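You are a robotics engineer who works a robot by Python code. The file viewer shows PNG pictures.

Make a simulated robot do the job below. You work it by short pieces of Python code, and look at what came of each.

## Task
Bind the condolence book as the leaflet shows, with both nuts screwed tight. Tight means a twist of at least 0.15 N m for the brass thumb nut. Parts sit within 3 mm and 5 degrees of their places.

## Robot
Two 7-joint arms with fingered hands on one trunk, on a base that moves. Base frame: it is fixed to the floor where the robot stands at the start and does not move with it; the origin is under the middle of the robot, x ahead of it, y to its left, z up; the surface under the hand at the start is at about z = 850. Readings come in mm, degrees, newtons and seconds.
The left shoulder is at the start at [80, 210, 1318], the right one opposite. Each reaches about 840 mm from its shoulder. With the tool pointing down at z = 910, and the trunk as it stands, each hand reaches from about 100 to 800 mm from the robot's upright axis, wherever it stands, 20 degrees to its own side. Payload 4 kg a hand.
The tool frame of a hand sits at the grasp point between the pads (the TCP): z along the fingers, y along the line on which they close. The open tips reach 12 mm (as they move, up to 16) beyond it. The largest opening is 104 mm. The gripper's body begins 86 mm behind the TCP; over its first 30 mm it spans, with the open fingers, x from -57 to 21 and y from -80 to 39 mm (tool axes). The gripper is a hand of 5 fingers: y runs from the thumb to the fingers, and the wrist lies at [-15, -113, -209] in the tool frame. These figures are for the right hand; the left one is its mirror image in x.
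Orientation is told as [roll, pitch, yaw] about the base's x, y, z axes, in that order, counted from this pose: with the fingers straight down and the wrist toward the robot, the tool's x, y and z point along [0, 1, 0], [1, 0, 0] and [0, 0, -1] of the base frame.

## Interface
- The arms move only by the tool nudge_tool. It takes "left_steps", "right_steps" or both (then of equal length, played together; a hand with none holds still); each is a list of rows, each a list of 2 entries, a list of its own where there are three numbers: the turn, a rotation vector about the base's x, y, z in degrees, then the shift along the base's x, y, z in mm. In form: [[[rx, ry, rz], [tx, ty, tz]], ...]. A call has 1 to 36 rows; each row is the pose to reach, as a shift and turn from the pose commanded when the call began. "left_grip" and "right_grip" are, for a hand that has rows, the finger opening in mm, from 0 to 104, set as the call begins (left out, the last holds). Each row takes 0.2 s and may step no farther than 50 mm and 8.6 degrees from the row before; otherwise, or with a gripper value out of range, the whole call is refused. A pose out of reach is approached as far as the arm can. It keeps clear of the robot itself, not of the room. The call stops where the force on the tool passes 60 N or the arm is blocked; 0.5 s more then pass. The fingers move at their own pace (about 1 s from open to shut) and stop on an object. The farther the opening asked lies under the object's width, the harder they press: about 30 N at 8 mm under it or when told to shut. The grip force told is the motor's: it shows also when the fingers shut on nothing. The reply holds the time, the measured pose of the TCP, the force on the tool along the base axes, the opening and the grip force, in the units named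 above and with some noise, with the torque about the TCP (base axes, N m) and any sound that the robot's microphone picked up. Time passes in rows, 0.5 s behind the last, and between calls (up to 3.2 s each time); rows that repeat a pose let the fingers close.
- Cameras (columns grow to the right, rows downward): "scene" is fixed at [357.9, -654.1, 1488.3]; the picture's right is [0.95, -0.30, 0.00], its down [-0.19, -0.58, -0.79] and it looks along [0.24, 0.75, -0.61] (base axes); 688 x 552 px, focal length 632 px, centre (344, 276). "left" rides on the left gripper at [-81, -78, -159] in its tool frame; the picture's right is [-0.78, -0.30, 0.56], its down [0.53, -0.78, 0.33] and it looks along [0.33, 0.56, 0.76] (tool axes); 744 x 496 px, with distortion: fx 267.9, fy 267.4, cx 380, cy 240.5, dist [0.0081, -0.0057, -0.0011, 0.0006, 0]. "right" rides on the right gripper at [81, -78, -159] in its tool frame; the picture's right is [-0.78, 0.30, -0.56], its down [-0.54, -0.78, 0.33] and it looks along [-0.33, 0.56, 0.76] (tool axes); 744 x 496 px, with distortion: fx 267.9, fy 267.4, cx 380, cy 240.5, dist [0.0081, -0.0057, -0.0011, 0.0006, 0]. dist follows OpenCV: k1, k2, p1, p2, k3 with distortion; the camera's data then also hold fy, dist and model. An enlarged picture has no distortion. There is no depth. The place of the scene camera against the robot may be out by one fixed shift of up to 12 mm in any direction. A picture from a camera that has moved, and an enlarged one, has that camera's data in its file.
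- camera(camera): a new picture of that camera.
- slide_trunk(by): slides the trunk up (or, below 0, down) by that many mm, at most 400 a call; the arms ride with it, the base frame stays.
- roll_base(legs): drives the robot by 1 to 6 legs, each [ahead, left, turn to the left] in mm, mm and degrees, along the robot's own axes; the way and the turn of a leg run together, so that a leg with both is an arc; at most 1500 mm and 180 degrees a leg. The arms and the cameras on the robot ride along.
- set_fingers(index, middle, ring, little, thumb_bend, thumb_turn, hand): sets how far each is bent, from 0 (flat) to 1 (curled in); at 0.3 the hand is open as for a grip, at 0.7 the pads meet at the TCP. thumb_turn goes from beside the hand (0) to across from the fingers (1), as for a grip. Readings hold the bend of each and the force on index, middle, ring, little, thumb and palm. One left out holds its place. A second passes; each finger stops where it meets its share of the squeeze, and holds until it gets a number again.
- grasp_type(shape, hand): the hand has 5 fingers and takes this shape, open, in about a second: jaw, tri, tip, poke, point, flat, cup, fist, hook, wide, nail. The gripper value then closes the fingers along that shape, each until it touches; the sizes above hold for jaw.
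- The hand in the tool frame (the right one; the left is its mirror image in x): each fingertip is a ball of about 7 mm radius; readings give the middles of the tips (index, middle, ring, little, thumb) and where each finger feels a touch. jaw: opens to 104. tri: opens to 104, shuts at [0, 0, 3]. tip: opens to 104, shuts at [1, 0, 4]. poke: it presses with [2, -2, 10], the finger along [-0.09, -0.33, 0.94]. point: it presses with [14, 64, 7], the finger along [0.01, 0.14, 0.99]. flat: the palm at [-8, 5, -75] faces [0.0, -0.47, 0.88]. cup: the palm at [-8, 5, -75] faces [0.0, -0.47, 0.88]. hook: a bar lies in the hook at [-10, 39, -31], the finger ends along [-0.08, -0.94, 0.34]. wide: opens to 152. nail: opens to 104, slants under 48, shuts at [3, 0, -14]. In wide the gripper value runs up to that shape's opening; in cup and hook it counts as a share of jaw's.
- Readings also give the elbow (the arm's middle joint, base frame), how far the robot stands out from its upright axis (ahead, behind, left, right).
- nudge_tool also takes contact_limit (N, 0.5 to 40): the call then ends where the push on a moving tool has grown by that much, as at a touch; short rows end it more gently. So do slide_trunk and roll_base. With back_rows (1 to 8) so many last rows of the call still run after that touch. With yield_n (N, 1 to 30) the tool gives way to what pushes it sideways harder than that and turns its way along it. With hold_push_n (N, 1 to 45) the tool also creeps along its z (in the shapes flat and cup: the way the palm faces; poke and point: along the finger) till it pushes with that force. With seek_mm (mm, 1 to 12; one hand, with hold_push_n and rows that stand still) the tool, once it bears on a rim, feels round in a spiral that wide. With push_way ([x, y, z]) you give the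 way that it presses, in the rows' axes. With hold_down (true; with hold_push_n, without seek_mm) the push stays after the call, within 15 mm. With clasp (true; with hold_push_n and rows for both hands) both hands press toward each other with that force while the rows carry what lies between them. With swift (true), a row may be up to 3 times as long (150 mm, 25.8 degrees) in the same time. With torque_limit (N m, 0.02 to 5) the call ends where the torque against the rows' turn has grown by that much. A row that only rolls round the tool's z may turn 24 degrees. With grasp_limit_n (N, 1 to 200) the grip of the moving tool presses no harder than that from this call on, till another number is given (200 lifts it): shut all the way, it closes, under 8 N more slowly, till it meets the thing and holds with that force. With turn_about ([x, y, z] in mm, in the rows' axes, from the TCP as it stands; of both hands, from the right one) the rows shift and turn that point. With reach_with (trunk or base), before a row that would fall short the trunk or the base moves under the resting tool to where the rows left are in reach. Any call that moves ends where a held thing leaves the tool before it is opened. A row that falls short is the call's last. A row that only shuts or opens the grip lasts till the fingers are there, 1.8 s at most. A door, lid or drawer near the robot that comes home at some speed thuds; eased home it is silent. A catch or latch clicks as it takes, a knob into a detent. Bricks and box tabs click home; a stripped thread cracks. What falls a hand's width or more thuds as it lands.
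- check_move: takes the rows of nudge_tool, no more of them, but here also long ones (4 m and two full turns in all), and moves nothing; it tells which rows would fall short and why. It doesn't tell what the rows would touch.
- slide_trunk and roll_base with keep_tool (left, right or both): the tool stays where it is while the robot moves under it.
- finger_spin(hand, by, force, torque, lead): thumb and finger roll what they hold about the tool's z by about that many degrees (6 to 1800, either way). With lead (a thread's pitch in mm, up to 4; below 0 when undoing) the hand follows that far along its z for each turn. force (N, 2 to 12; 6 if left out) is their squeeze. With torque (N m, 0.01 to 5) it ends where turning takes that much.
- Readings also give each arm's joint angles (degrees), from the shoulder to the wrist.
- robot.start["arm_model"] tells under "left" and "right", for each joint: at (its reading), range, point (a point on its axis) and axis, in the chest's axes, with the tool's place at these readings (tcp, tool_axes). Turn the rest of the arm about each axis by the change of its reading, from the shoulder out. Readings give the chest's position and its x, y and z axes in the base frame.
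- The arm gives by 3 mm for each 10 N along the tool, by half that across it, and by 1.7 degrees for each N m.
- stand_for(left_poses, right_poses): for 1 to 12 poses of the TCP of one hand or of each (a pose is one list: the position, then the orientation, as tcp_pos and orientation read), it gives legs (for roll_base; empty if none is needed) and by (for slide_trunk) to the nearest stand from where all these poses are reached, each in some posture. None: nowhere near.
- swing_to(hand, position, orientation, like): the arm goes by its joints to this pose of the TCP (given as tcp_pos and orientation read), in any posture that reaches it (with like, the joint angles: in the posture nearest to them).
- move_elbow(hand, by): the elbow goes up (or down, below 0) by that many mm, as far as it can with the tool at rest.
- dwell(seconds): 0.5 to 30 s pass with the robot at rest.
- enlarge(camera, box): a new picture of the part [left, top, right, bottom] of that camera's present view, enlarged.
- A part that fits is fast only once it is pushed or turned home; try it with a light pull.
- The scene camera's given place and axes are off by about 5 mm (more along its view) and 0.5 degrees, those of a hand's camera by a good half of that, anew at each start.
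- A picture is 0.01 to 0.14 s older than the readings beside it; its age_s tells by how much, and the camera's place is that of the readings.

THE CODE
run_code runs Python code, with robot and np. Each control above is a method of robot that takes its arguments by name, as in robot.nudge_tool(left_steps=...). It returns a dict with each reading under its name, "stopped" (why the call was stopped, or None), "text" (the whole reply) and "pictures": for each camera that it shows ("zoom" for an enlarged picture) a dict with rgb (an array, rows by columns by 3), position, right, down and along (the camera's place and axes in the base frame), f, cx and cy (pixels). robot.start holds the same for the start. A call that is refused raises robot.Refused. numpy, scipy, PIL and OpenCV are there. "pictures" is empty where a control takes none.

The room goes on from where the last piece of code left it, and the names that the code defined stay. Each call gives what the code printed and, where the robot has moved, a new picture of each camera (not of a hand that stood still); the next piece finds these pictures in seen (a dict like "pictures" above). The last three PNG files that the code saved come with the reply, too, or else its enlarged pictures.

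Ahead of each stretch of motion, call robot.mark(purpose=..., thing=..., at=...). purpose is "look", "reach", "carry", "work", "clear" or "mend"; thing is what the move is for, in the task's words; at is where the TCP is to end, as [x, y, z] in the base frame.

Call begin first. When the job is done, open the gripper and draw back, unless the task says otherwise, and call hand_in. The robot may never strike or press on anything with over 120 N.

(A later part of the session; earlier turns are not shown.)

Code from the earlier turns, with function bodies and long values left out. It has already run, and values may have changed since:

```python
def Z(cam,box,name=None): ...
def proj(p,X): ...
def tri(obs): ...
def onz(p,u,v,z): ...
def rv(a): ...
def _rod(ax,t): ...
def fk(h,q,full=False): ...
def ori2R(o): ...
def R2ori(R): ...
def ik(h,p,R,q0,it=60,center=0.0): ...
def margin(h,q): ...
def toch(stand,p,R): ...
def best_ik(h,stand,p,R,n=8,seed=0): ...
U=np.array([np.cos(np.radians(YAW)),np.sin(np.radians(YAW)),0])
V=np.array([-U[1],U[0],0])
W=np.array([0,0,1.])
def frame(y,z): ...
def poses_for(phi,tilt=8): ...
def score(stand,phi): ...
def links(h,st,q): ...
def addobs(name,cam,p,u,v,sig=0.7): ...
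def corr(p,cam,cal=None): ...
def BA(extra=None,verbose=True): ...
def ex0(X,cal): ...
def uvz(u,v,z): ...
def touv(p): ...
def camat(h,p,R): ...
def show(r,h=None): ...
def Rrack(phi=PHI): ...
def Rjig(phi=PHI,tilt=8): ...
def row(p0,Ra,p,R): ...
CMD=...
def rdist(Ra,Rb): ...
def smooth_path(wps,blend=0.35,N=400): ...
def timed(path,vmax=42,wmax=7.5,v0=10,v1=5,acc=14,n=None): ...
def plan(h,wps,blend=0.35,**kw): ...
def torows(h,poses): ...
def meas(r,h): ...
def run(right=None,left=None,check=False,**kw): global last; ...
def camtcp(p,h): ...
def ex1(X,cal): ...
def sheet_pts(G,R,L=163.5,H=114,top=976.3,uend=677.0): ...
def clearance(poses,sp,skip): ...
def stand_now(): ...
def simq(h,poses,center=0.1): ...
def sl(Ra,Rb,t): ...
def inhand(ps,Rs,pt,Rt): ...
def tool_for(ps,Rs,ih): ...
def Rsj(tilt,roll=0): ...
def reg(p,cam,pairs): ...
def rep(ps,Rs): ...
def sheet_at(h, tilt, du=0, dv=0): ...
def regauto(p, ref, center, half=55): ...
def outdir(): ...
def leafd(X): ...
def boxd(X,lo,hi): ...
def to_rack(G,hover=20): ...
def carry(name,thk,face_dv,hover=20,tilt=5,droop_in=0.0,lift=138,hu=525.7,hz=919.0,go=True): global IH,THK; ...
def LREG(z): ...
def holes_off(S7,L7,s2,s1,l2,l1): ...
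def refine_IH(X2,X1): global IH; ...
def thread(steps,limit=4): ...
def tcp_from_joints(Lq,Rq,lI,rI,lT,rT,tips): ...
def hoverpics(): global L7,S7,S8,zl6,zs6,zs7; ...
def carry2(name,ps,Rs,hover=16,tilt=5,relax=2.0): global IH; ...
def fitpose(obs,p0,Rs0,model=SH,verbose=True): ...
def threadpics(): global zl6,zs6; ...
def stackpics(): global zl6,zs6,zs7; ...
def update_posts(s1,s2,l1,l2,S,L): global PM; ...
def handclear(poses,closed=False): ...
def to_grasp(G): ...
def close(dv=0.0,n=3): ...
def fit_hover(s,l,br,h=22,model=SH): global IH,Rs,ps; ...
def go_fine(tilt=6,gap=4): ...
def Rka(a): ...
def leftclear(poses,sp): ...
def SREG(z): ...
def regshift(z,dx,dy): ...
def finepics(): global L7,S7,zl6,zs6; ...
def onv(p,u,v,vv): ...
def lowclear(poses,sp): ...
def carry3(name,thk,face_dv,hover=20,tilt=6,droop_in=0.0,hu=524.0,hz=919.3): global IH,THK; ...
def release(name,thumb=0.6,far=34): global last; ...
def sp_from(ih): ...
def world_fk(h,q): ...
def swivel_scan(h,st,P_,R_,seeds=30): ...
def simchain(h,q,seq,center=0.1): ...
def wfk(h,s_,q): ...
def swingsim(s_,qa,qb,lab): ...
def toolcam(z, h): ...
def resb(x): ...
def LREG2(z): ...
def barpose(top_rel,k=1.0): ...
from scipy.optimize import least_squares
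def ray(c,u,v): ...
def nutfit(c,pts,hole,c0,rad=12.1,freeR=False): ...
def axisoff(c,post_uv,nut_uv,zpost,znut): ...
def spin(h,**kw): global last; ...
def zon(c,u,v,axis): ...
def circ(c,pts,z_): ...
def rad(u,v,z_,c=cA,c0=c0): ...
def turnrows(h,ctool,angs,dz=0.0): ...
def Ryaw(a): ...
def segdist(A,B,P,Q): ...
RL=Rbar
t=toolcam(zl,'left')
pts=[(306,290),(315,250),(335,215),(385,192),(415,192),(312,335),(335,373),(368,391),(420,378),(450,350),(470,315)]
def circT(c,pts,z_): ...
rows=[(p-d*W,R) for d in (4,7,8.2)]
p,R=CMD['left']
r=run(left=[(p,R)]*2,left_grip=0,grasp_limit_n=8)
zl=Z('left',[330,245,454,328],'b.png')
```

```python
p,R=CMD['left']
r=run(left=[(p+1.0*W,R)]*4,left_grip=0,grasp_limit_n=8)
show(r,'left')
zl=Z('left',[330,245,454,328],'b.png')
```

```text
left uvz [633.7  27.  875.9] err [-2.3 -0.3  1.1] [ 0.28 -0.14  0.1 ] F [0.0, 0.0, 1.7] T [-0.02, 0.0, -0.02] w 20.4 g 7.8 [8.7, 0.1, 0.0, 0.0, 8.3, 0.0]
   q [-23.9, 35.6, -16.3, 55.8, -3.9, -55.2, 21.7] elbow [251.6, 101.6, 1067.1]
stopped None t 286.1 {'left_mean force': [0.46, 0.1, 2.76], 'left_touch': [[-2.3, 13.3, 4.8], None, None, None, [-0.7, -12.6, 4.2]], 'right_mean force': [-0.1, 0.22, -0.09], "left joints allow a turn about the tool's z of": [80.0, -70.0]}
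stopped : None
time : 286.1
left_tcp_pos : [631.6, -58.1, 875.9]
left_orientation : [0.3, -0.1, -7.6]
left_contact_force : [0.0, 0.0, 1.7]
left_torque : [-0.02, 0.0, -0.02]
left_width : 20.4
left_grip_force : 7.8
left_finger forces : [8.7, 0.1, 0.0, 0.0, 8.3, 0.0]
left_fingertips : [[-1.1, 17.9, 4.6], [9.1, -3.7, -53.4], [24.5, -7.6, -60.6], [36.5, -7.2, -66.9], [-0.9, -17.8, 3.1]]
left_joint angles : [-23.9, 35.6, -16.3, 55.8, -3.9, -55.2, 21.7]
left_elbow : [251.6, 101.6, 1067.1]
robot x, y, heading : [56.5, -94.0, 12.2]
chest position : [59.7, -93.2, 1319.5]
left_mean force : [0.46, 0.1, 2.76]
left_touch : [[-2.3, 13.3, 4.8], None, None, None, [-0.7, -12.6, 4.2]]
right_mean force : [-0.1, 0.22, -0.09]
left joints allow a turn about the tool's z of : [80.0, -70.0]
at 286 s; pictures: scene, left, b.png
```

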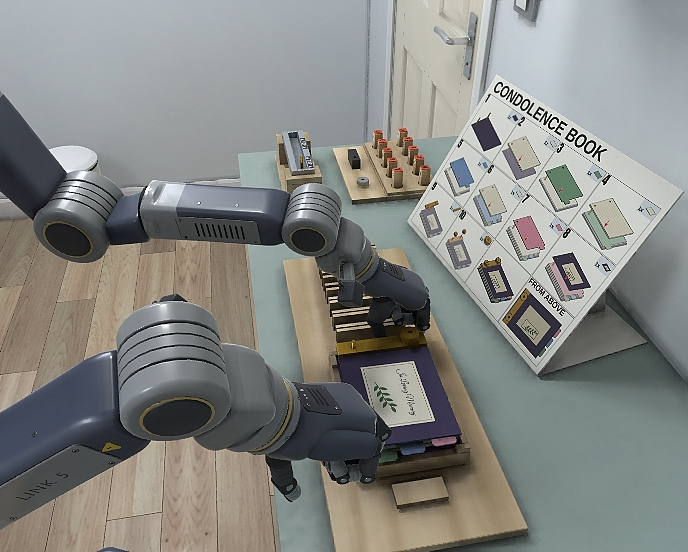

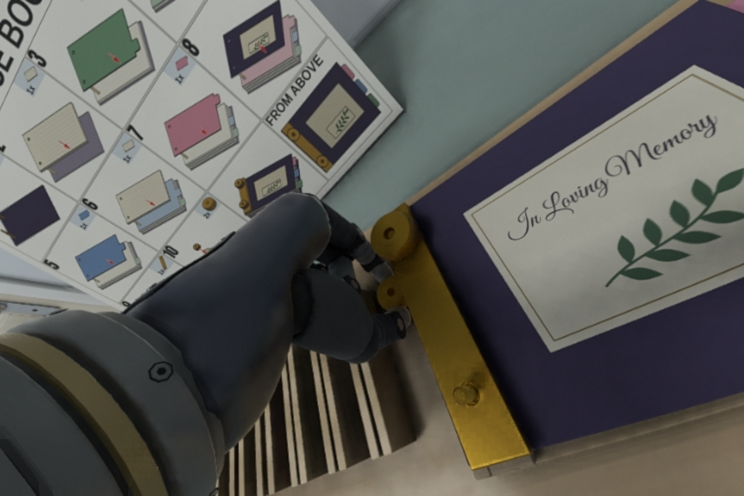

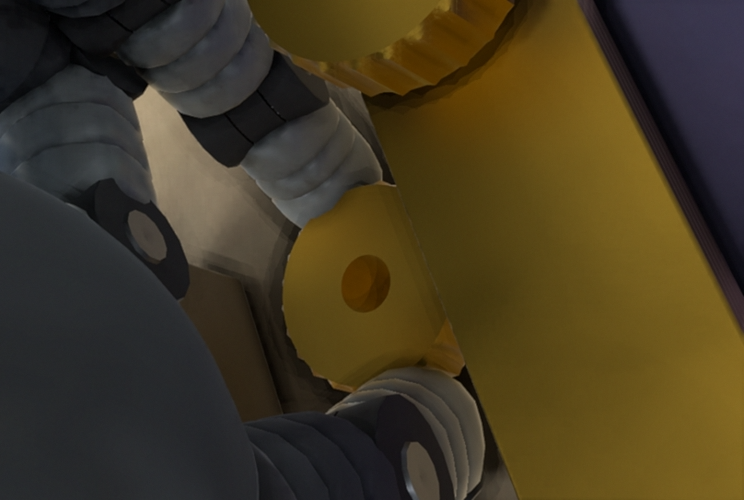

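```python
t=toolcam(zl,'left'); print(onz(t,365,283,0.5))
p,R=CMD['left']
tgt=uvz(560.8,-10.3,947)
robot.mark(purpose='carry',thing='second brass thumb nut',at=list(map(float,uvz(560.8,-10.3,935))))
rows=[(p+d*W,R) for d in (6,15,30,50)]
CMDsave=CMD['left']; CMD['left']=rows[-1]
rows+=plan('left',[(uvz(633,26,950),RL),(uvz(568,-7,955),RL),(tgt,RL)],v0=20)
CMD['left']=CMDsave
for p_,R_ in rows: print(touv(p_).round(0))
r=run(left=rows)
show(r,'left')
zl=Z('left',[345,255,445,322],'b.png'); zs=Z('scene',[332,308,382,358],'c.png'); zr=Z('right',[195,35,265,95],'a.png')
```

```text
[-0.83 -1.67  0.5 ]
[636.  27. 881.]
[636.  27. 890.]
[636.  27. 905.]
[636.  27. 925.]
[631.  25. 944.]
[606.  12. 952.]
[583.   0. 954.]
[567.  -7. 952.]
[561. -10. 947.]
left uvz [558.1 -11.7 947.4] err [-2.7 -1.4  0.4] [ 0.27 -0.24  0.1 ] F [0.6, -0.1, -1.3] T [-0.04, -0.03, 0.0] w 18.5 g 3.6 [3.3, 0.0, 0.0, 0.1, 3.3, 0.0]
   q [-27.3, 27.4, -18.2, 82.4, -8.0, -74.9, 26.1] elbow [211.1, 101.4, 1043.8]
stopped None t 288.4 {'left_touch': [[-1.3, 12.8, 4.8], None, None, None, [-2.1, -10.9, 2.7]], "left joints allow a turn about the tool's z of": [130.0, -110.0]}
stopped : None
time : 288.4
left_tcp_pos : [551.5, -86.4, 947.4]
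left_orientation : [0.3, -0.2, -7.6]
left_contact_force : [0.6, -0.1, -1.3]
left_torque : [-0.04, -0.03, 0.0]
left_width : 18.5
left_grip_force : 3.6
left_finger forces : [3.3, 0.0, 0.0, 0.1, 3.3, 0.0]
left_fingertips : [[-0.5, 17.8, 4.1], [7.4, -3.0, -54.8], [24.6, -4.9, -62.5], [36.8, -6.8, -67.3], [-0.8, -17.6, 3.1]]
left_joint angles : [-27.3, 27.4, -18.2, 82.4, -8.0, -74.9, 26.1]
left_elbow : [211.1, 101.4, 1043.8]
robot x, y, heading : [56.5, -94.0, 12.2]
chest position : [59.8, -93.4, 1319.5]
left_touch : [[-1.3, 12.8, 4.8], None, None, None, [-2.1, -10.9, 2.7]]
left joints allow a turn about the tool's z of : [130.0, -110.0]
at 288 s; pictures: scene, left, b.png, c.png, a.png
```

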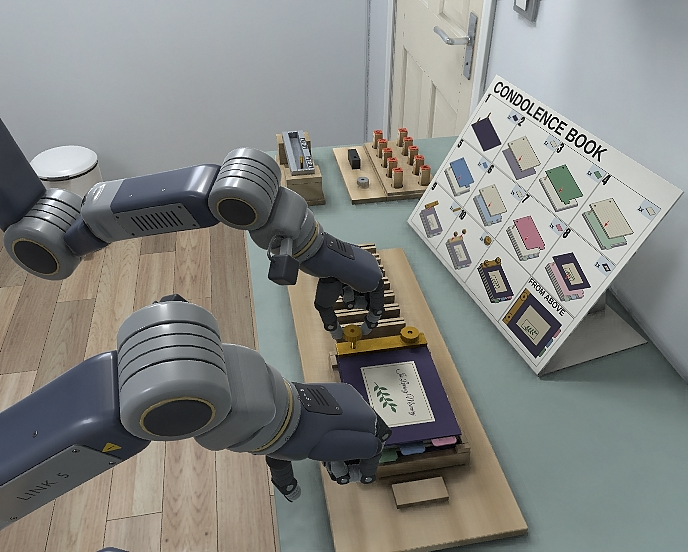

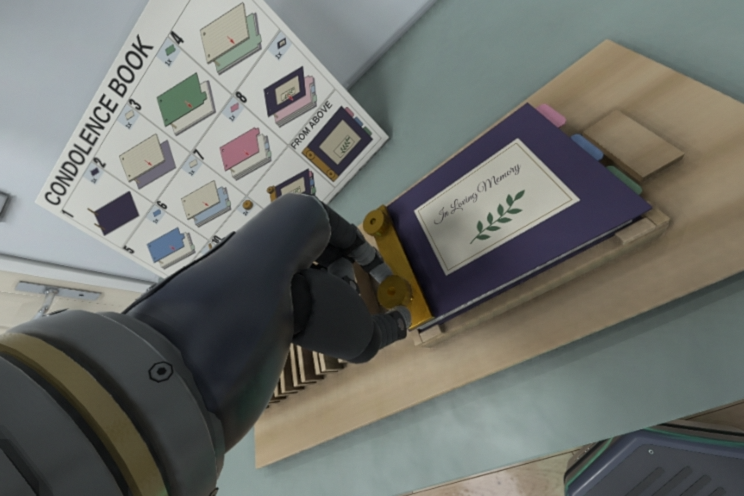

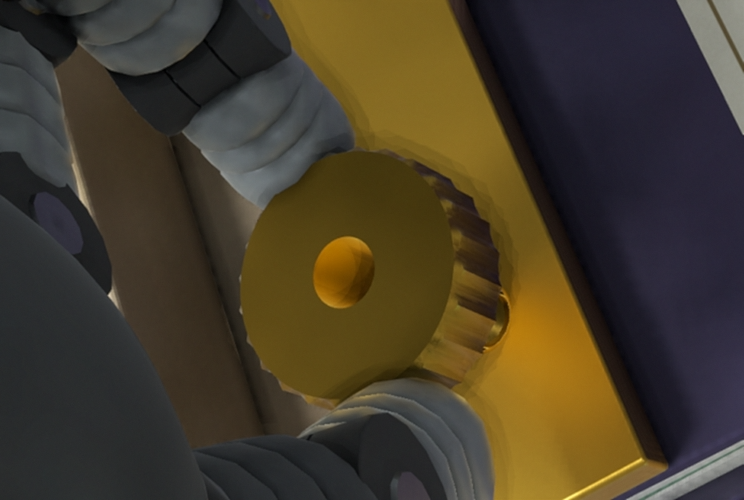

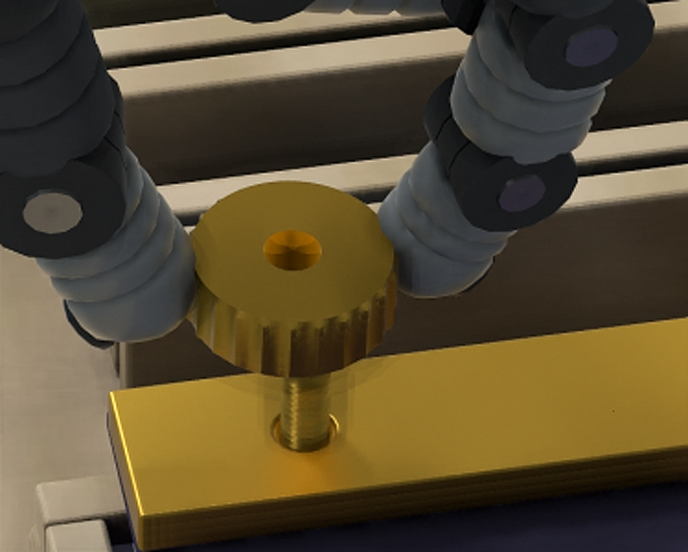

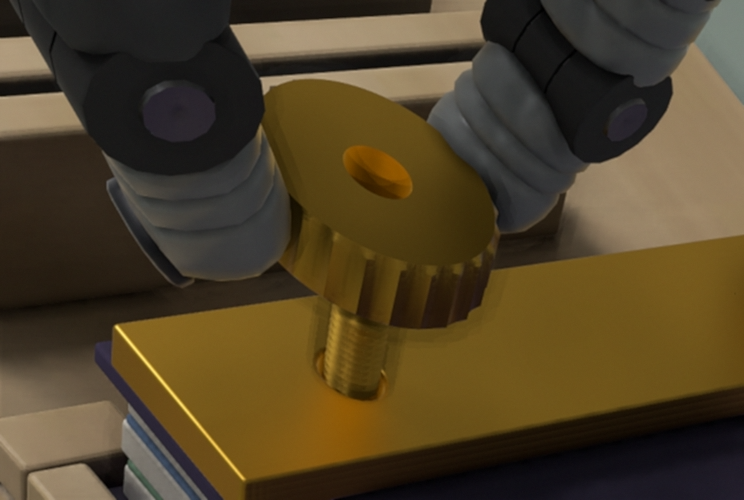

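```python
cl=corr(zl,'left'); cs=corr(zs,'scene'); cr=corr(zr,'right')
x,e=tri([(cs,292,250),(cr,378,172)]); print('nut SR',touv(x),e); zn=x[2]
x2,e=tri([(cs,292,250),(cl,344,272)]); print('nut SL',touv(x2),e)
x3,e=tri([(cs,305,432),(cr,353,378)]); print('post base SR',touv(x3),e)
x4,e=tri([(cs,141,517),(cr,246,482)]); print('bar corner SR',touv(x4),e)
x5,e=tri([(cs,141,517),(cl,648,459)]); print('bar corner SL',touv(x5),e)
print('nut-corner SR',touv(x)-touv(x4),'SL',touv(x2)-touv(x5),'post-corner',touv(x3)-touv(x4))
n1,o1,a,b=axisoff(cs,(305.5,400),(292,250),918,zn); n2,o2,a,b=axisoff(cr,(356.5,350),(378,172),918,zn)
A=np.array([[n1@U,n1@V],[n2@U,n2@V]]); print(o1,o2,'nut - post (u,v)',np.linalg.solve(A,[o1,o2]))
Sp=[(194,252),(210,212),(245,188),(290,181),(340,190),(375,215),(392,255),(375,293),(335,315),(290,321),(245,313),(208,288)]
Rp=[(272,88),(305,79),(360,88),(410,112),(465,160),(495,215),(480,252),(435,266),(380,256),(330,230),(295,192)]
Lp=[(241,290),(250,240),(270,203),(345,152),(385,156),(430,190),(453,250),(443,312),(410,363),(330,400),(285,385),(255,345)]
for nm,c,pts,h in [('S',cs,Sp,(292,250)),('R',cr,Rp,(378,172)),('L',cl,Lp,(344,272))]:
    xx,f=nutfit(c,pts,h,x,rad=12.0); print(nm,touv(xx[:3]),np.degrees(xx[3:]),f)
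```

```text
nut SR [559.42 -13.51 947.58] [1.97, 1.97]
nut SL [559.64 -12.77 944.41] [0.22, 0.22]
post base SR [561.9  -11.68 916.05] [1.96, 1.96]
bar corner SR [540.29 -22.15 915.86] [2.07, 2.07]
bar corner SL [539.81 -22.67 913.64] [0.06, 0.06]
nut-corner SR [19.12  8.64 31.72] SL [19.84  9.89 30.78] post-corner [21.61 10.47  0.19]
1.8677867766292338 0.6459916382935323 nut - post (u,v) [-2.2  -1.44]
S [563.36   6.29 926.39] [ 0.03 -2.63] [-0.1  -0.14  0.08 -0.05  0.02 -0.14  0.07  0.17 -0.05 -0.08  0.11  0.1  -0.03  0.13  0.01]
R [564.88  -6.7  942.85] [ 1.76 -3.01] [ 0.1  -0.08 -0.15 -0.1  -0.07  0.28 -0.14 -0.1   0.26  0.42 -0.49  0.08  0.22  0.01]
L [560.27 -12.16 943.53] [ 0.98 -0.44] [ 0.08  0.05 -0.05  0.06 -0.08 -0.14  0.1  -0.   -0.12  0.11  0.13 -0.15  0.03 -0.11 -0.  ]
at 288 s; pictures: none, as the robot has not moved
```

```python
p,R=CMD['left']
q=p+2.3*U+0.7*V
rows=[(p+0.8*(q-p)-2*W,R),(q-4.5*W,R),(q-7*W,R),(q-9*W,R),(q-11*W,R)]
r=run(left=rows,contact_limit=2)
zl=Z('left',[345,255,445,322],'b.png'); zs=Z('scene',[332,308,382,358],'c.png'); zr=Z('right',[195,35,265,95],'a.png')
```

```text
left uvz [561.   -8.3 936.9] err [-2.1  1.3  0.9] [ 0.28 -0.14  0.1 ] F [0.2, -0.2, -0.4] T [0.01, 0.02, -0.01] w 18.5 g 3.6 [3.2, 0.0, 0.0, 0.1, 3.2, 0.1]
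   q [-27.2, 26.9, -18.2, 80.7, -8.1, -72.9, 26.2] elbow [209.0, 104.3, 1042.7]
stopped None t 289.9 {'left_touch': [[-0.7, 12.2, 4.4], None, None, None, [-1.2, -12.2, 2.6]], "left joints allow a turn about the tool's z of": [130.0, -110.0]}
at 290 s; pictures: scene, left, b.png, c.png, a.png
```

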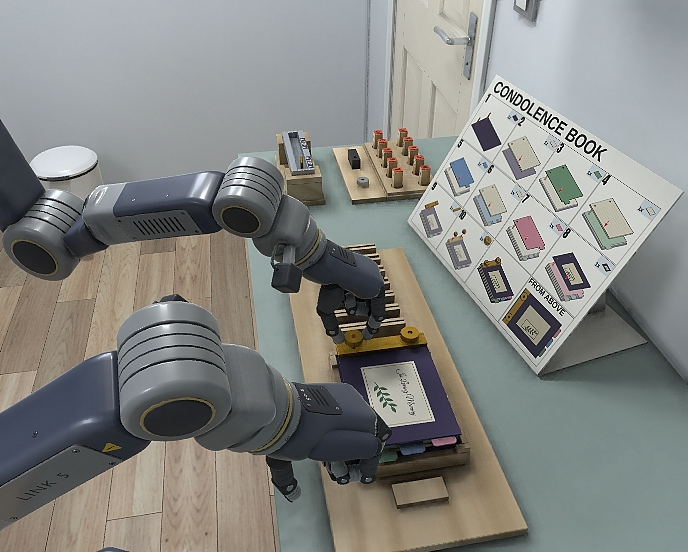

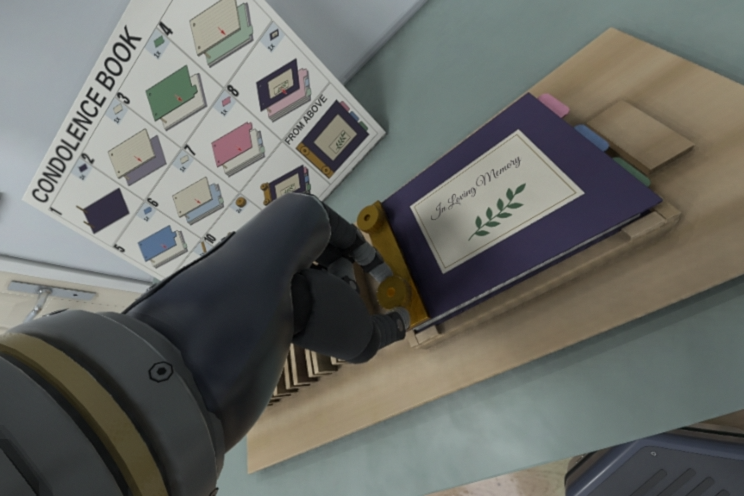

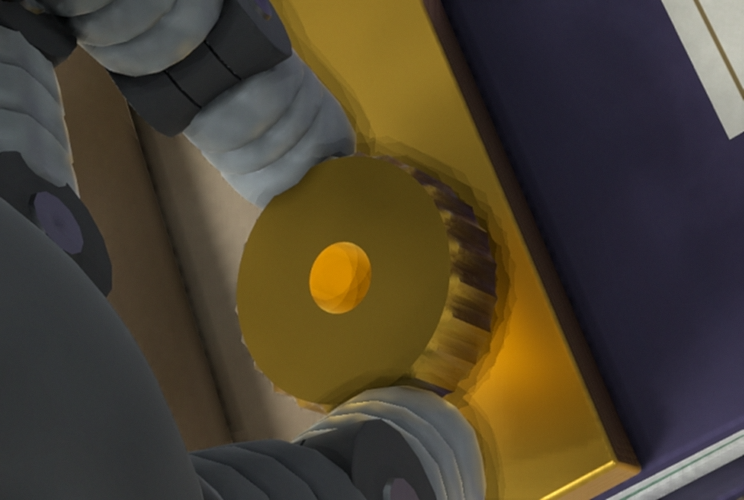

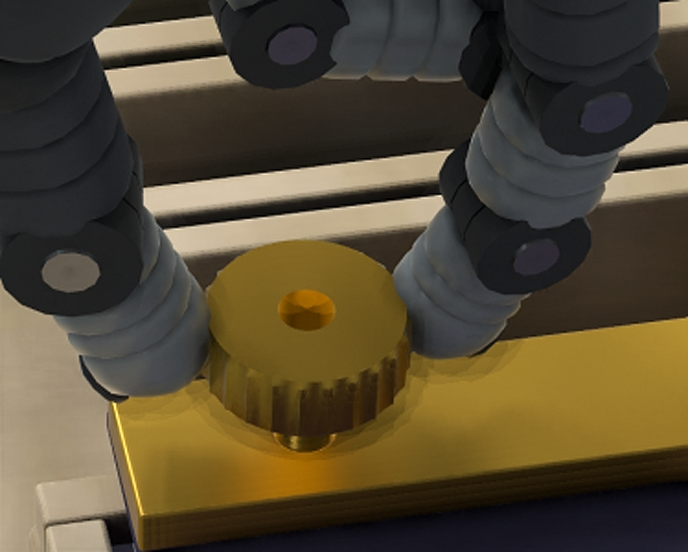

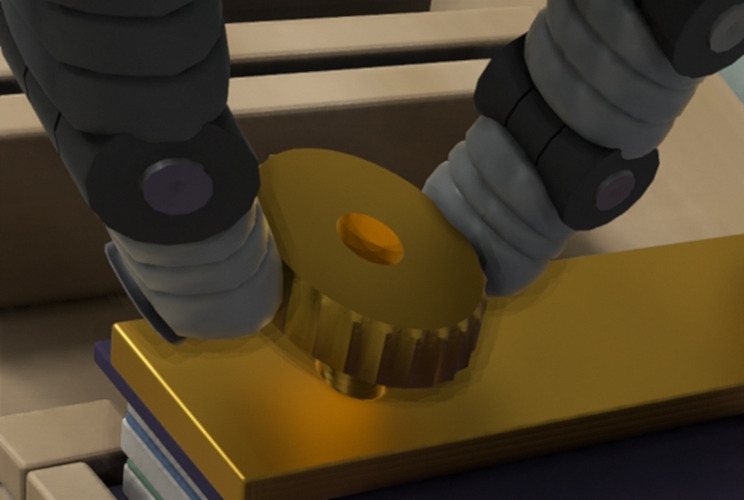

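```python
p,R=CMD['left']
robot.mark(purpose='work',thing='second brass thumb nut',at=list(map(float,p-6*W)))
r=run(left=[(p,R)]*3,hold_push_n=2.5)
zl=Z('left',[345,255,445,322],'b.png'); zs=Z('scene',[332,308,382,358],'c.png'); zr=Z('right',[195,35,265,95],'a.png')
cs=corr(zs,'scene'); ax1=onz(cs,305,432,914.3); print(touv(ax1)); print('before push',zon(cs,306,309,ax1))
```

```text
left uvz [561.   -9.8 934.3] err [-2.1 -0.2 -1.7] [ 0.28 -0.14  0.1 ] F [-0.5, 0.3, 0.7] T [0.02, -0.04, -0.04] w 18.0 g 3.8 [3.1, 0.1, 0.0, 0.1, 3.7, 0.1]
   q [-27.2, 26.8, -18.2, 80.3, -8.2, -72.3, 26.4] elbow [206.8, 104.2, 1043.2]
stopped None t 290.9 {'left_mean force': [-0.16, 0.32, 0.1], 'left_touch': [[-0.6, 12.0, 4.2], None, None, None, [-1.5, -12.7, 2.5]], 'right_mean force': [0.09, -0.09, -0.04], "left joints allow a turn about the tool's z of": [130.0, -110.0]}
[561.45 -12.59 914.3 ]
before push (934.34, 0.13)
at 291 s; pictures: scene, b.png, c.png, a.png
```

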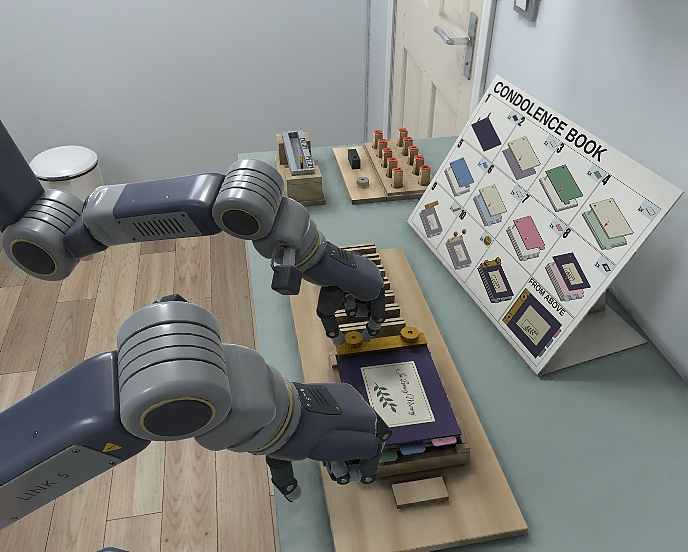

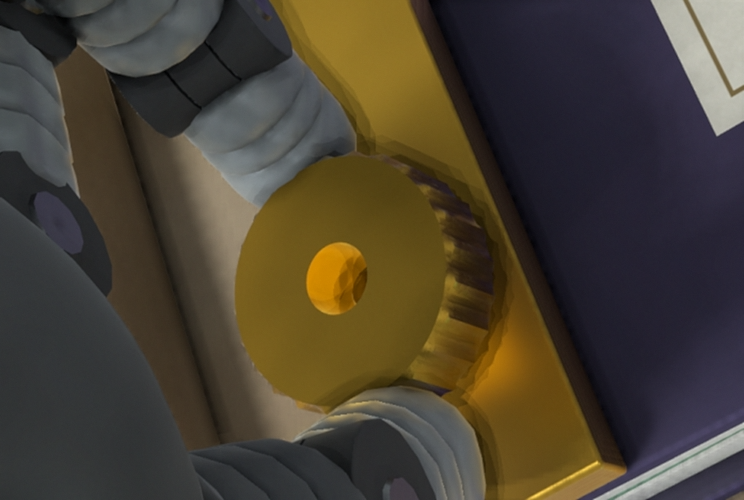

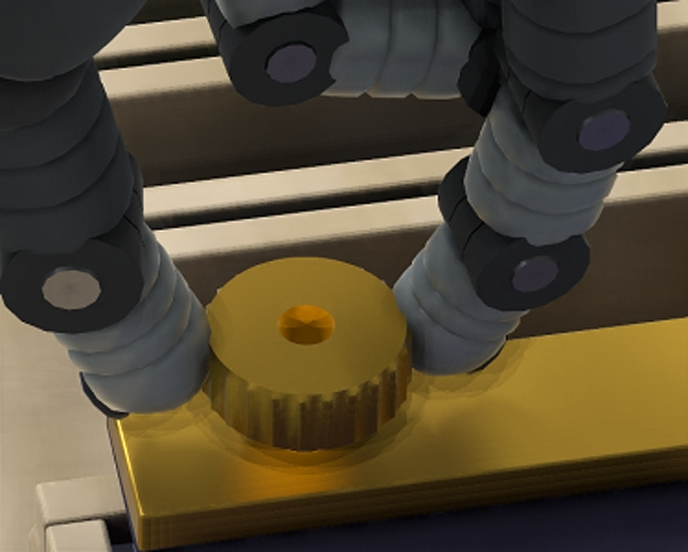

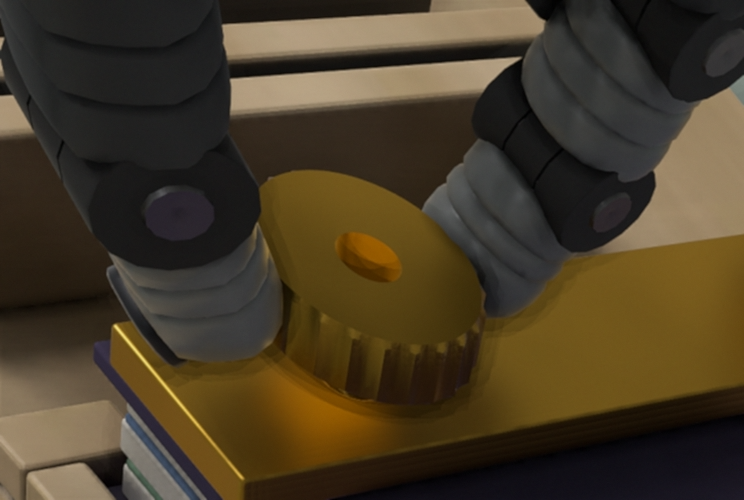

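```python
print('now',zon(cs,306,324,ax1))
r=spin('left',by=1080,force=6,lead=1.2)
zl=Z('left',[345,255,445,322],'b.png'); zs=Z('scene',[332,308,382,358],'c.png'); zr=Z('right',[195,35,265,95],'a.png')
```

```text
now (931.93, 0.1)
time: 346.4
left_tcp_pos: [554.8, -85.8, 931.1]
left_orientation: [0.3, -0.1, -7.6]
left_contact_force: [0.5, 0.3, -0.3]
left_torque: [0.0, 0.01, 0.01]
left_width: 27.5
left_grip_force: 0.0
left_shape: tip
left_bend: [0.58, 0.93, 0.95, 0.96, 0.6, 1.0]
left_finger forces: [0.0, 0.1, 0.0, 0.1, 0.1, 0.0]
left_fingertips: [[-3.3, 22.3, 5.5], [8.2, -3.2, -47.3], [24.7, -7.1, -56.1], [35.6, -8.5, -61.9], [4.4, -22.7, 3.0]]
left_joint angles: [-27.2, 26.6, -18.3, 79.9, -8.3, -71.7, 26.6]
left_elbow: [207.1, 104.5, 1044.8]
fingers rolled: 1064.0
strokes: 28
stopped: it turns too hard, or the strokes slip, at about 0.13 N m
uvz [561.29 -10.69 931.1 ]
at 346 s; pictures: scene, left, b.png, c.png, a.png
```

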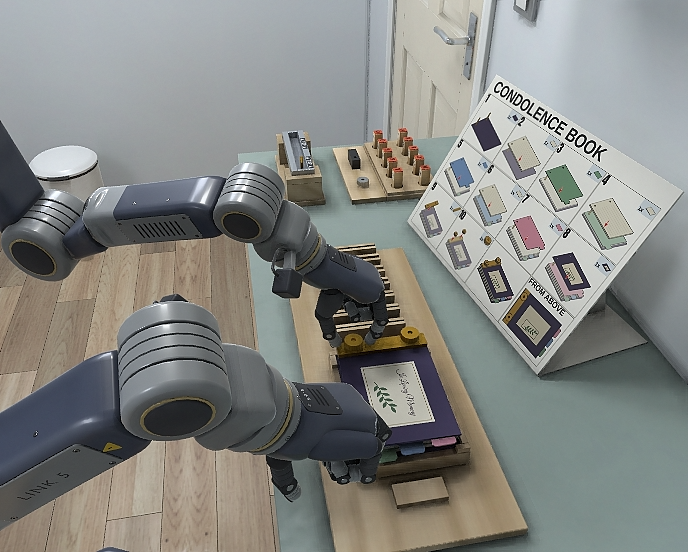

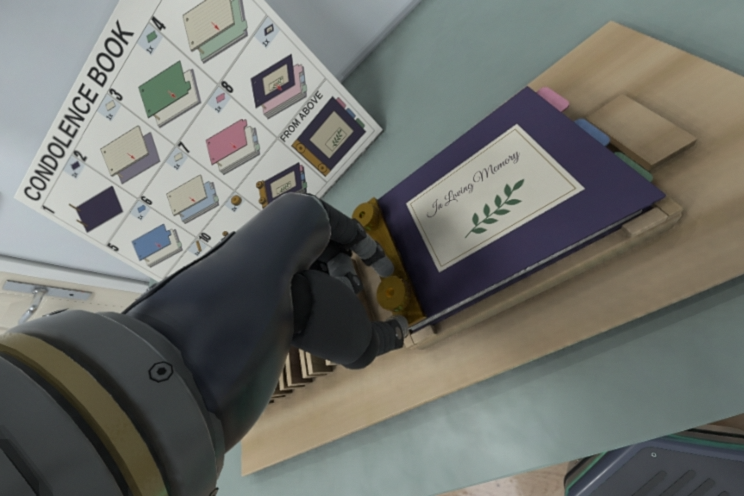

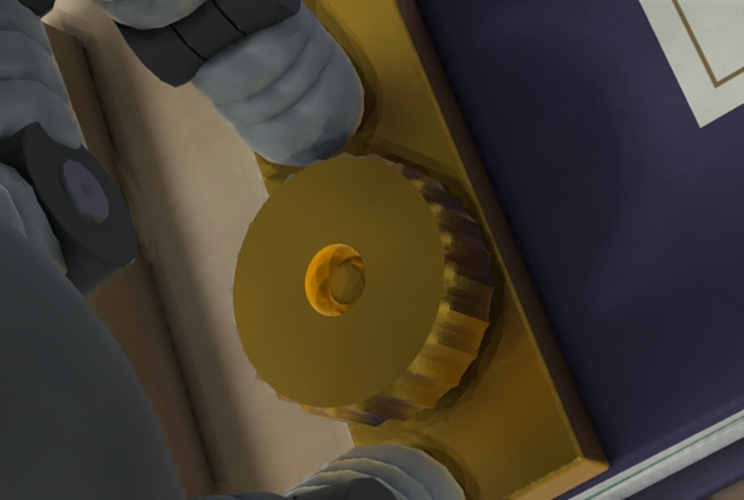

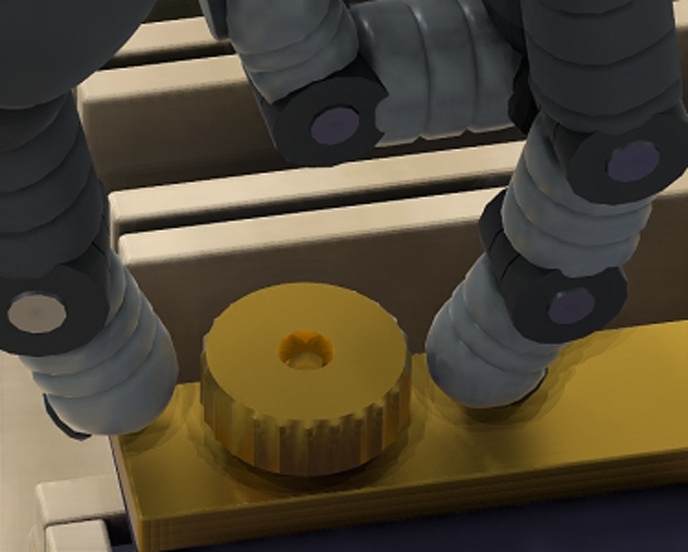

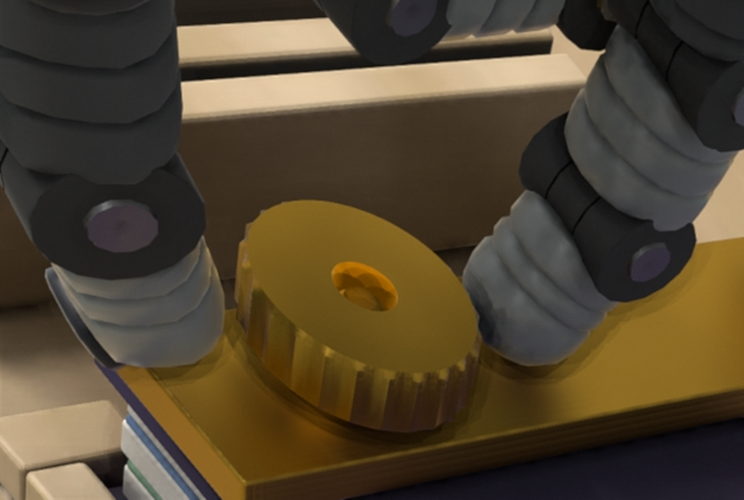

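```python
t=toolcam(zl,'left'); cs=corr(zs,'scene')
print('nut top',zon(cs,305,349,ax1),[onz(t,335,280,z_).round(1) for z_ in (0,1,2,3)])
p,R=meas(r,'left'); CMD['left']=(p,R)
robot.mark(purpose='reach',thing='second brass thumb nut',at=list(map(float,p)))
r=run(left=[(p+d*W,R) for d in (6,16,22)])
r=robot.grasp_type(shape='tri',hand='left'); last=r
show(r,'left')
zl=Z('left',[345,255,445,322],'b.png'); zs=Z('scene',[325,290,395,360],'c.png')
```

```text
nut top (927.88, 0.17) [array([-0.3, -1.9,  0. ]), array([ 0.2, -1.5,  1. ]), array([ 0.7, -1. ,  2. ]), array([ 1.1, -0.5,  3. ])]
left uvz [561.4  -8.8 952.5] err [ 0.1  1.9 -0.6] [0. 0. 0.] F [-0.7, 0.2, 0.7] T [0.0, 0.04, -0.01] w 29.3 g 0.0 [0.1, 0.1, 0.0, 0.0, 0.0, 0.1]
   q [-27.2, 28.0, -18.0, 82.4, -7.7, -75.4, 25.7] elbow [214.0, 103.8, 1046.8]
stopped None t 347.3 {"left joints allow a turn about the tool's z of": [130.0, -110.0]}
stopped : None
time : 348.2
left_tcp_pos : [555.3, -83.9, 952.2]
left_orientation : [0.3, -0.1, -7.6]
left_contact_force : [0.9, -0.6, -1.0]
left_torque : [-0.01, 0.0, -0.02]
left_width : 93.9
left_grip_force : 0.1
left_finger forces : [0.1, 0.0, 0.1, 0.0, 0.1, 0.0]
left_fingertips : [[-6.9, 55.9, 3.8], [8.5, 55.6, 4.0], [24.7, -7.1, -56.1], [37.5, -8.5, -61.9], [-1.7, -57.7, 2.1]]
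left_joint angles : [-27.3, 28.0, -18.0, 82.3, -7.6, -75.4, 25.7]
left_elbow : [214.0, 103.8, 1046.8]
robot x, y, heading : [56.5, -94.0, 12.2]
chest position : [59.8, -93.4, 1319.5]
at 349 s; pictures: scene, left, b.png, c.png
```

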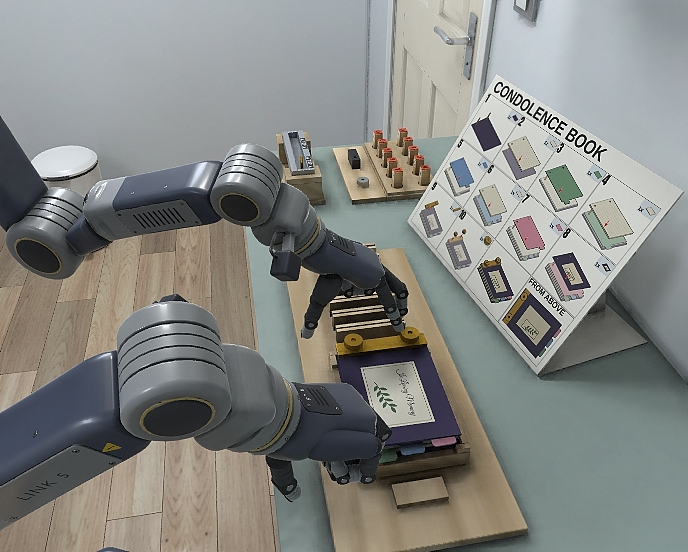

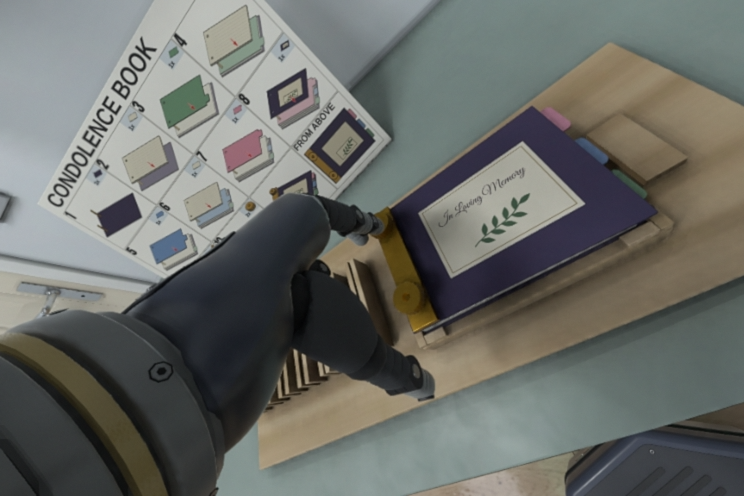

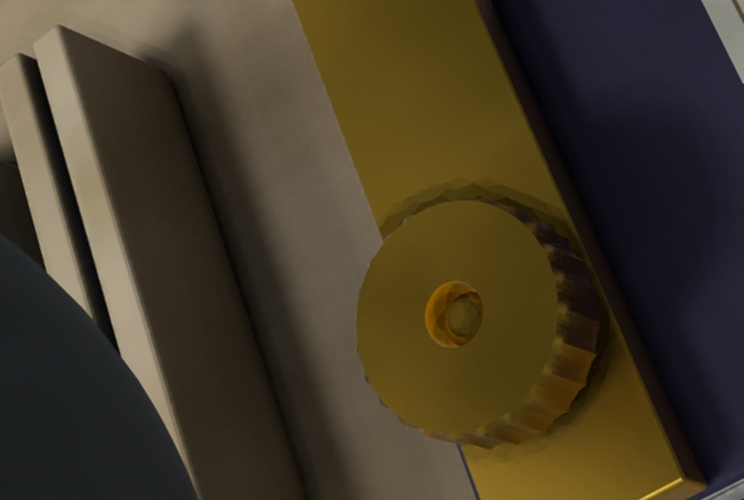

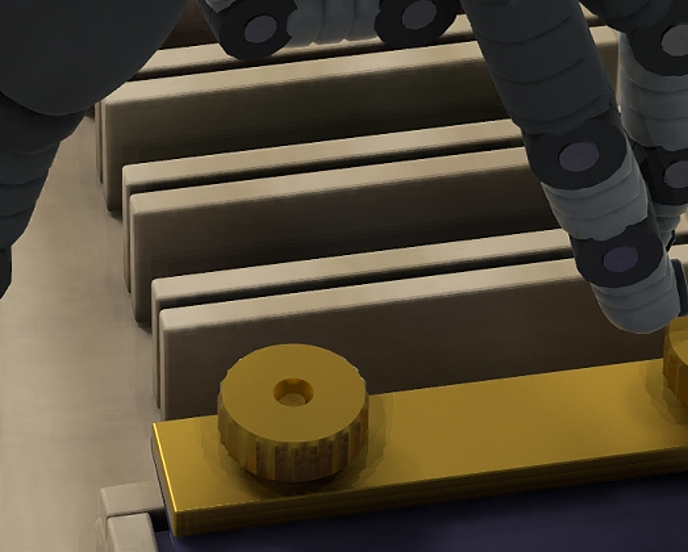

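```python
p,R=CMD['left']
r=run(left=[(p-d*W-0.5*U*d/23,R) for d in (0.5,3,8,15,21,23.2)],left_grip=42)
show(r,'left')
zl=Z('left',[345,245,455,322],'b.png'); zs=Z('scene',[332,308,382,358],'c.png'); zr=Z('right',[195,35,265,95],'a.png')
```

```text
left uvz [562.  -10.1 929.3] err [ 1.2  0.6 -0.6] [-0.01 -0.1   0.  ] F [-0.1, -0.4, 2.6] T [-0.04, -0.04, 0.0] w 42.8 g 0.1 [2.2, 0.1, 0.0, 0.0, 0.0, 0.0]
   q [-27.2, 26.3, -18.2, 79.9, -8.3, -71.4, 26.5] elbow [205.3, 106.3, 1041.2]
stopped None t 353.8 {'left_touch': [[-12.8, 28.7, 12.0], None, None, None, None], "left joints allow a turn about the tool's z of": [120.0, -110.0]}
stopped : None
time : 353.8
left_tcp_pos : [555.6, -85.3, 929.3]
left_orientation : [0.3, -0.2, -7.6]
left_contact_force : [-0.1, -0.4, 2.6]
left_torque : [-0.04, -0.04, 0.0]
left_width : 42.8
left_grip_force : 0.1
left_finger forces : [2.2, 0.1, 0.0, 0.0, 0.0, 0.0]
left_fingertips : [[-8.1, 28.7, 4.4], [7.9, 27.6, 3.6], [25.0, -7.1, -55.0], [36.7, -9.4, -60.8], [-0.2, -29.1, 1.6]]
left_joint angles : [-27.2, 26.3, -18.2, 79.9, -8.3, -71.4, 26.5]
left_elbow : [205.3, 106.3, 1041.2]
robot x, y, heading : [56.5, -94.0, 12.2]
chest position : [59.7, -93.4, 1319.6]
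left_touch : [[-12.8, 28.7, 12.0], None, None, None, None]
left joints allow a turn about the tool's z of : [120.0, -110.0]
at 354 s; pictures: scene, left, b.png, c.png, a.png
```

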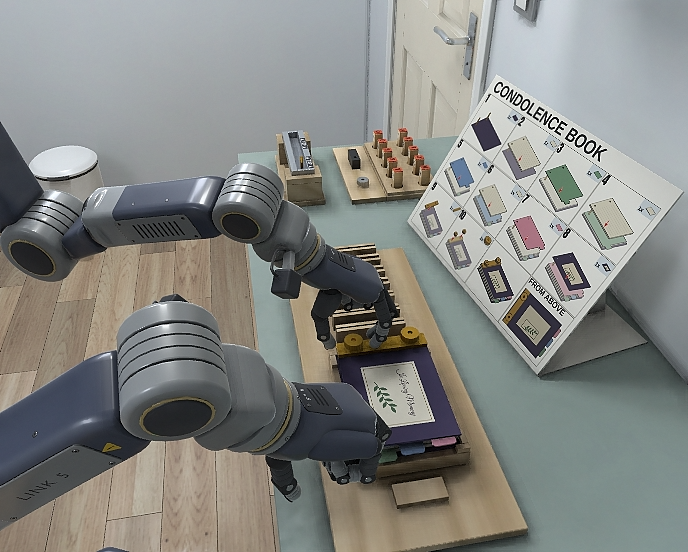

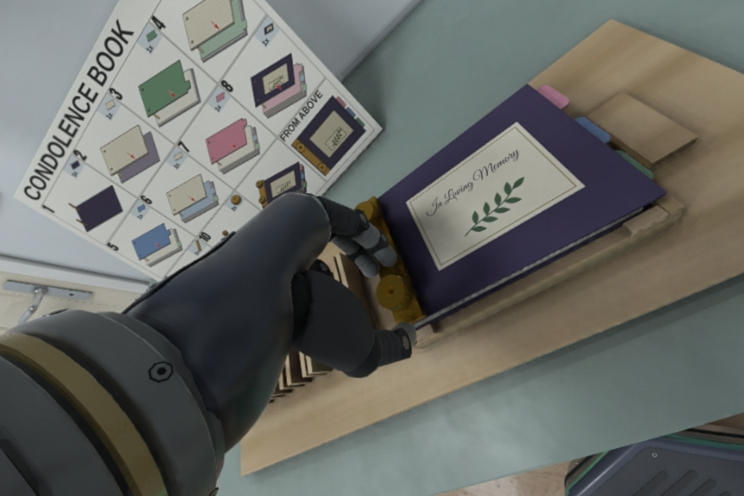

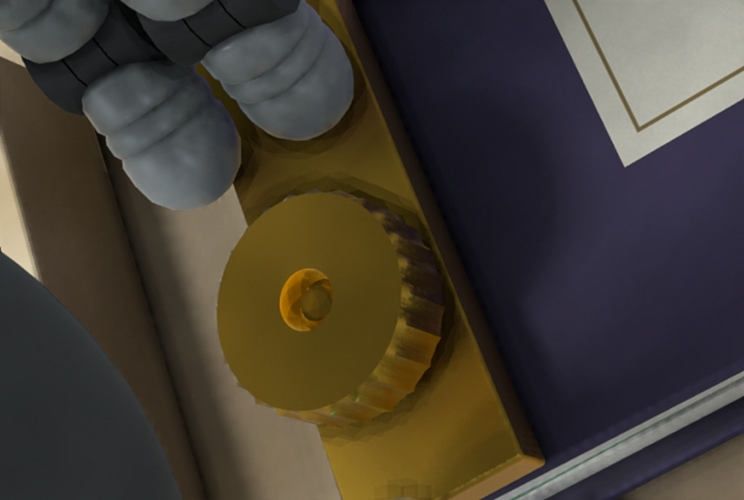

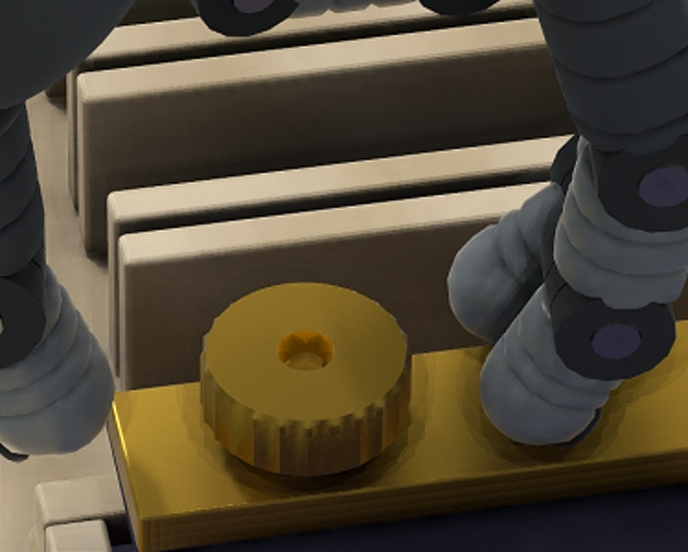

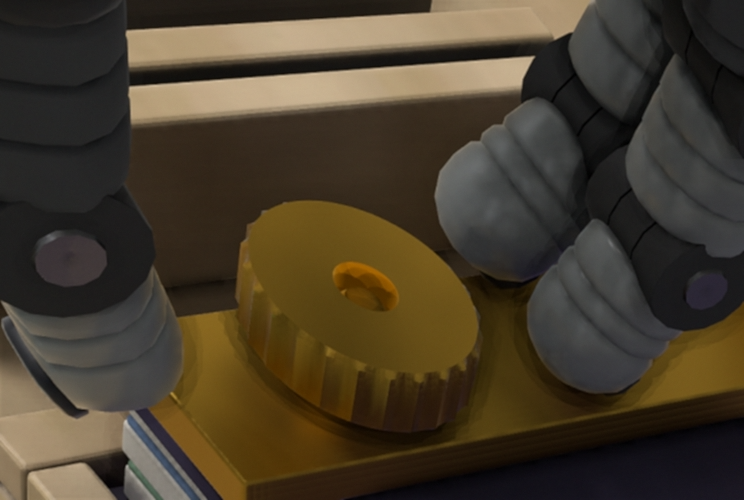

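```python
cl=corr(zl,'left'); cs=corr(zs,'scene'); cr=corr(zr,'right')
nSL,e=tri([(cs,305,349),(cl,306,300)]); nRL,e=tri([(cr,365,286),(cl,306,300)]); nSR,e=tri([(cs,305,349),(cr,365,286)])
x,e=tri([(cs,538,388),(cl,297,80)]); print('index SL',touv(x)-touv(nSL),e)
x,e=tri([(cs,503,283),(cl,181,148)]); print('middle SL',touv(x)-touv(nSL),e)
x,e=tri([(cr,594,326),(cl,297,80)]); print('index RL',touv(x)-touv(nRL),e)
x,e=tri([(cr,503,203),(cl,181,148)]); print('middle RL',touv(x)-touv(nRL),e)
x,e=tri([(cs,52,397),(cr,112,342)]); print('thumb SR',touv(x)-touv(nSR),e)
t=toolcam(zl,'left'); print([onz(t,306,300,z_).round(1) for z_ in (-2,-1,0,1)], onz(t,297,80,4.4),onz(t,181,148,3.6))
```

```text
index SL [27.33 -6.72 -4.37] [0.39, 0.39]
middle SL [26.75 10.05 -2.27] [0.16, 0.16]
index RL [25.15 -6.31 -3.33] [1.5, 1.5]
middle RL [23.4   7.97  0.12] [1.11, 1.11]
thumb SR [-30.35  -0.09  -2.73] [1.94, 1.94]
[array([-1.5, -1.9, -2. ]), array([-1. , -1.4, -1. ]), array([-0.5, -1. ,  0. ]), array([-0. , -0.5,  1. ])] [-6.97 26.03  4.4 ] [10.21 26.49  3.6 ]
at 354 s; pictures: none, as the robot has not moved
```

```python
p,R=CMD['left']
q=p+0.9*W+0.6*U
robot.mark(purpose='work',thing='second brass thumb nut',at=list(map(float,q)))
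r=run(left=[(q,R)]*6,left_grip=0,grasp_limit_n=20)
show(r,'left')
zl=Z('left',[345,245,455,322],'b.png'); zs=Z('scene',[332,308,382,358],'c.png'); zr=Z('right',[195,35,265,95],'a.png')
zs_before=zs; zr_before=zr
```

```text
left uvz [562.3 -10.5 929.7] err [ 0.9  0.2 -1.1] [-0.01 -0.1   0.  ] F [1.5, -0.2, 0.3] T [-0.03, -0.02, -0.02] w 17.0 g 15.0 [8.6, 5.1, 0.0, 0.1, 11.7, 0.0]
   q [-27.2, 26.4, -18.2, 79.9, -8.3, -71.5, 26.5] elbow [204.6, 104.1, 1042.5]
stopped None t 355.5 {'left_mean force': [0.75, -0.02, 0.5], 'left_touch': [[-8.2, 12.4, 5.7], [5.8, 10.0, 2.8], None, None, [-0.3, -11.9, 4.0]], 'right_mean force': [-0.23, 0.09, -0.06], "left joints allow a turn about the tool's z of": [120.0, -110.0]}
stopped : None
time : 355.5
left_tcp_pos : [555.8, -85.7, 929.7]
left_orientation : [0.3, -0.2, -7.6]
left_contact_force : [1.5, -0.2, 0.3]
left_torque : [-0.03, -0.02, -0.02]
left_width : 17.0
left_grip_force : 15.0
left_finger forces : [8.6, 5.1, 0.0, 0.1, 11.7, 0.0]
left_fingertips : [[-9.5, 16.3, 4.1], [10.4, 13.5, 3.1], [24.8, -6.6, -58.1], [35.9, -8.8, -64.5], [-0.8, -16.6, 3.5]]
left_joint angles : [-27.2, 26.4, -18.2, 79.9, -8.3, -71.5, 26.5]
left_elbow : [204.6, 104.1, 1042.5]
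robot x, y, heading : [56.5, -94.0, 12.2]
chest position : [60.0, -93.5, 1319.5]
left_mean force : [0.75, -0.02, 0.5]
left_touch : [[-8.2, 12.4, 5.7], [5.8, 10.0, 2.8], None, None, [-0.3, -11.9, 4.0]]
right_mean force : [-0.23, 0.09, -0.06]
left joints allow a turn about the tool's z of : [120.0, -110.0]
at 355 s; pictures: scene, left, b.png, c.png, a.png
```

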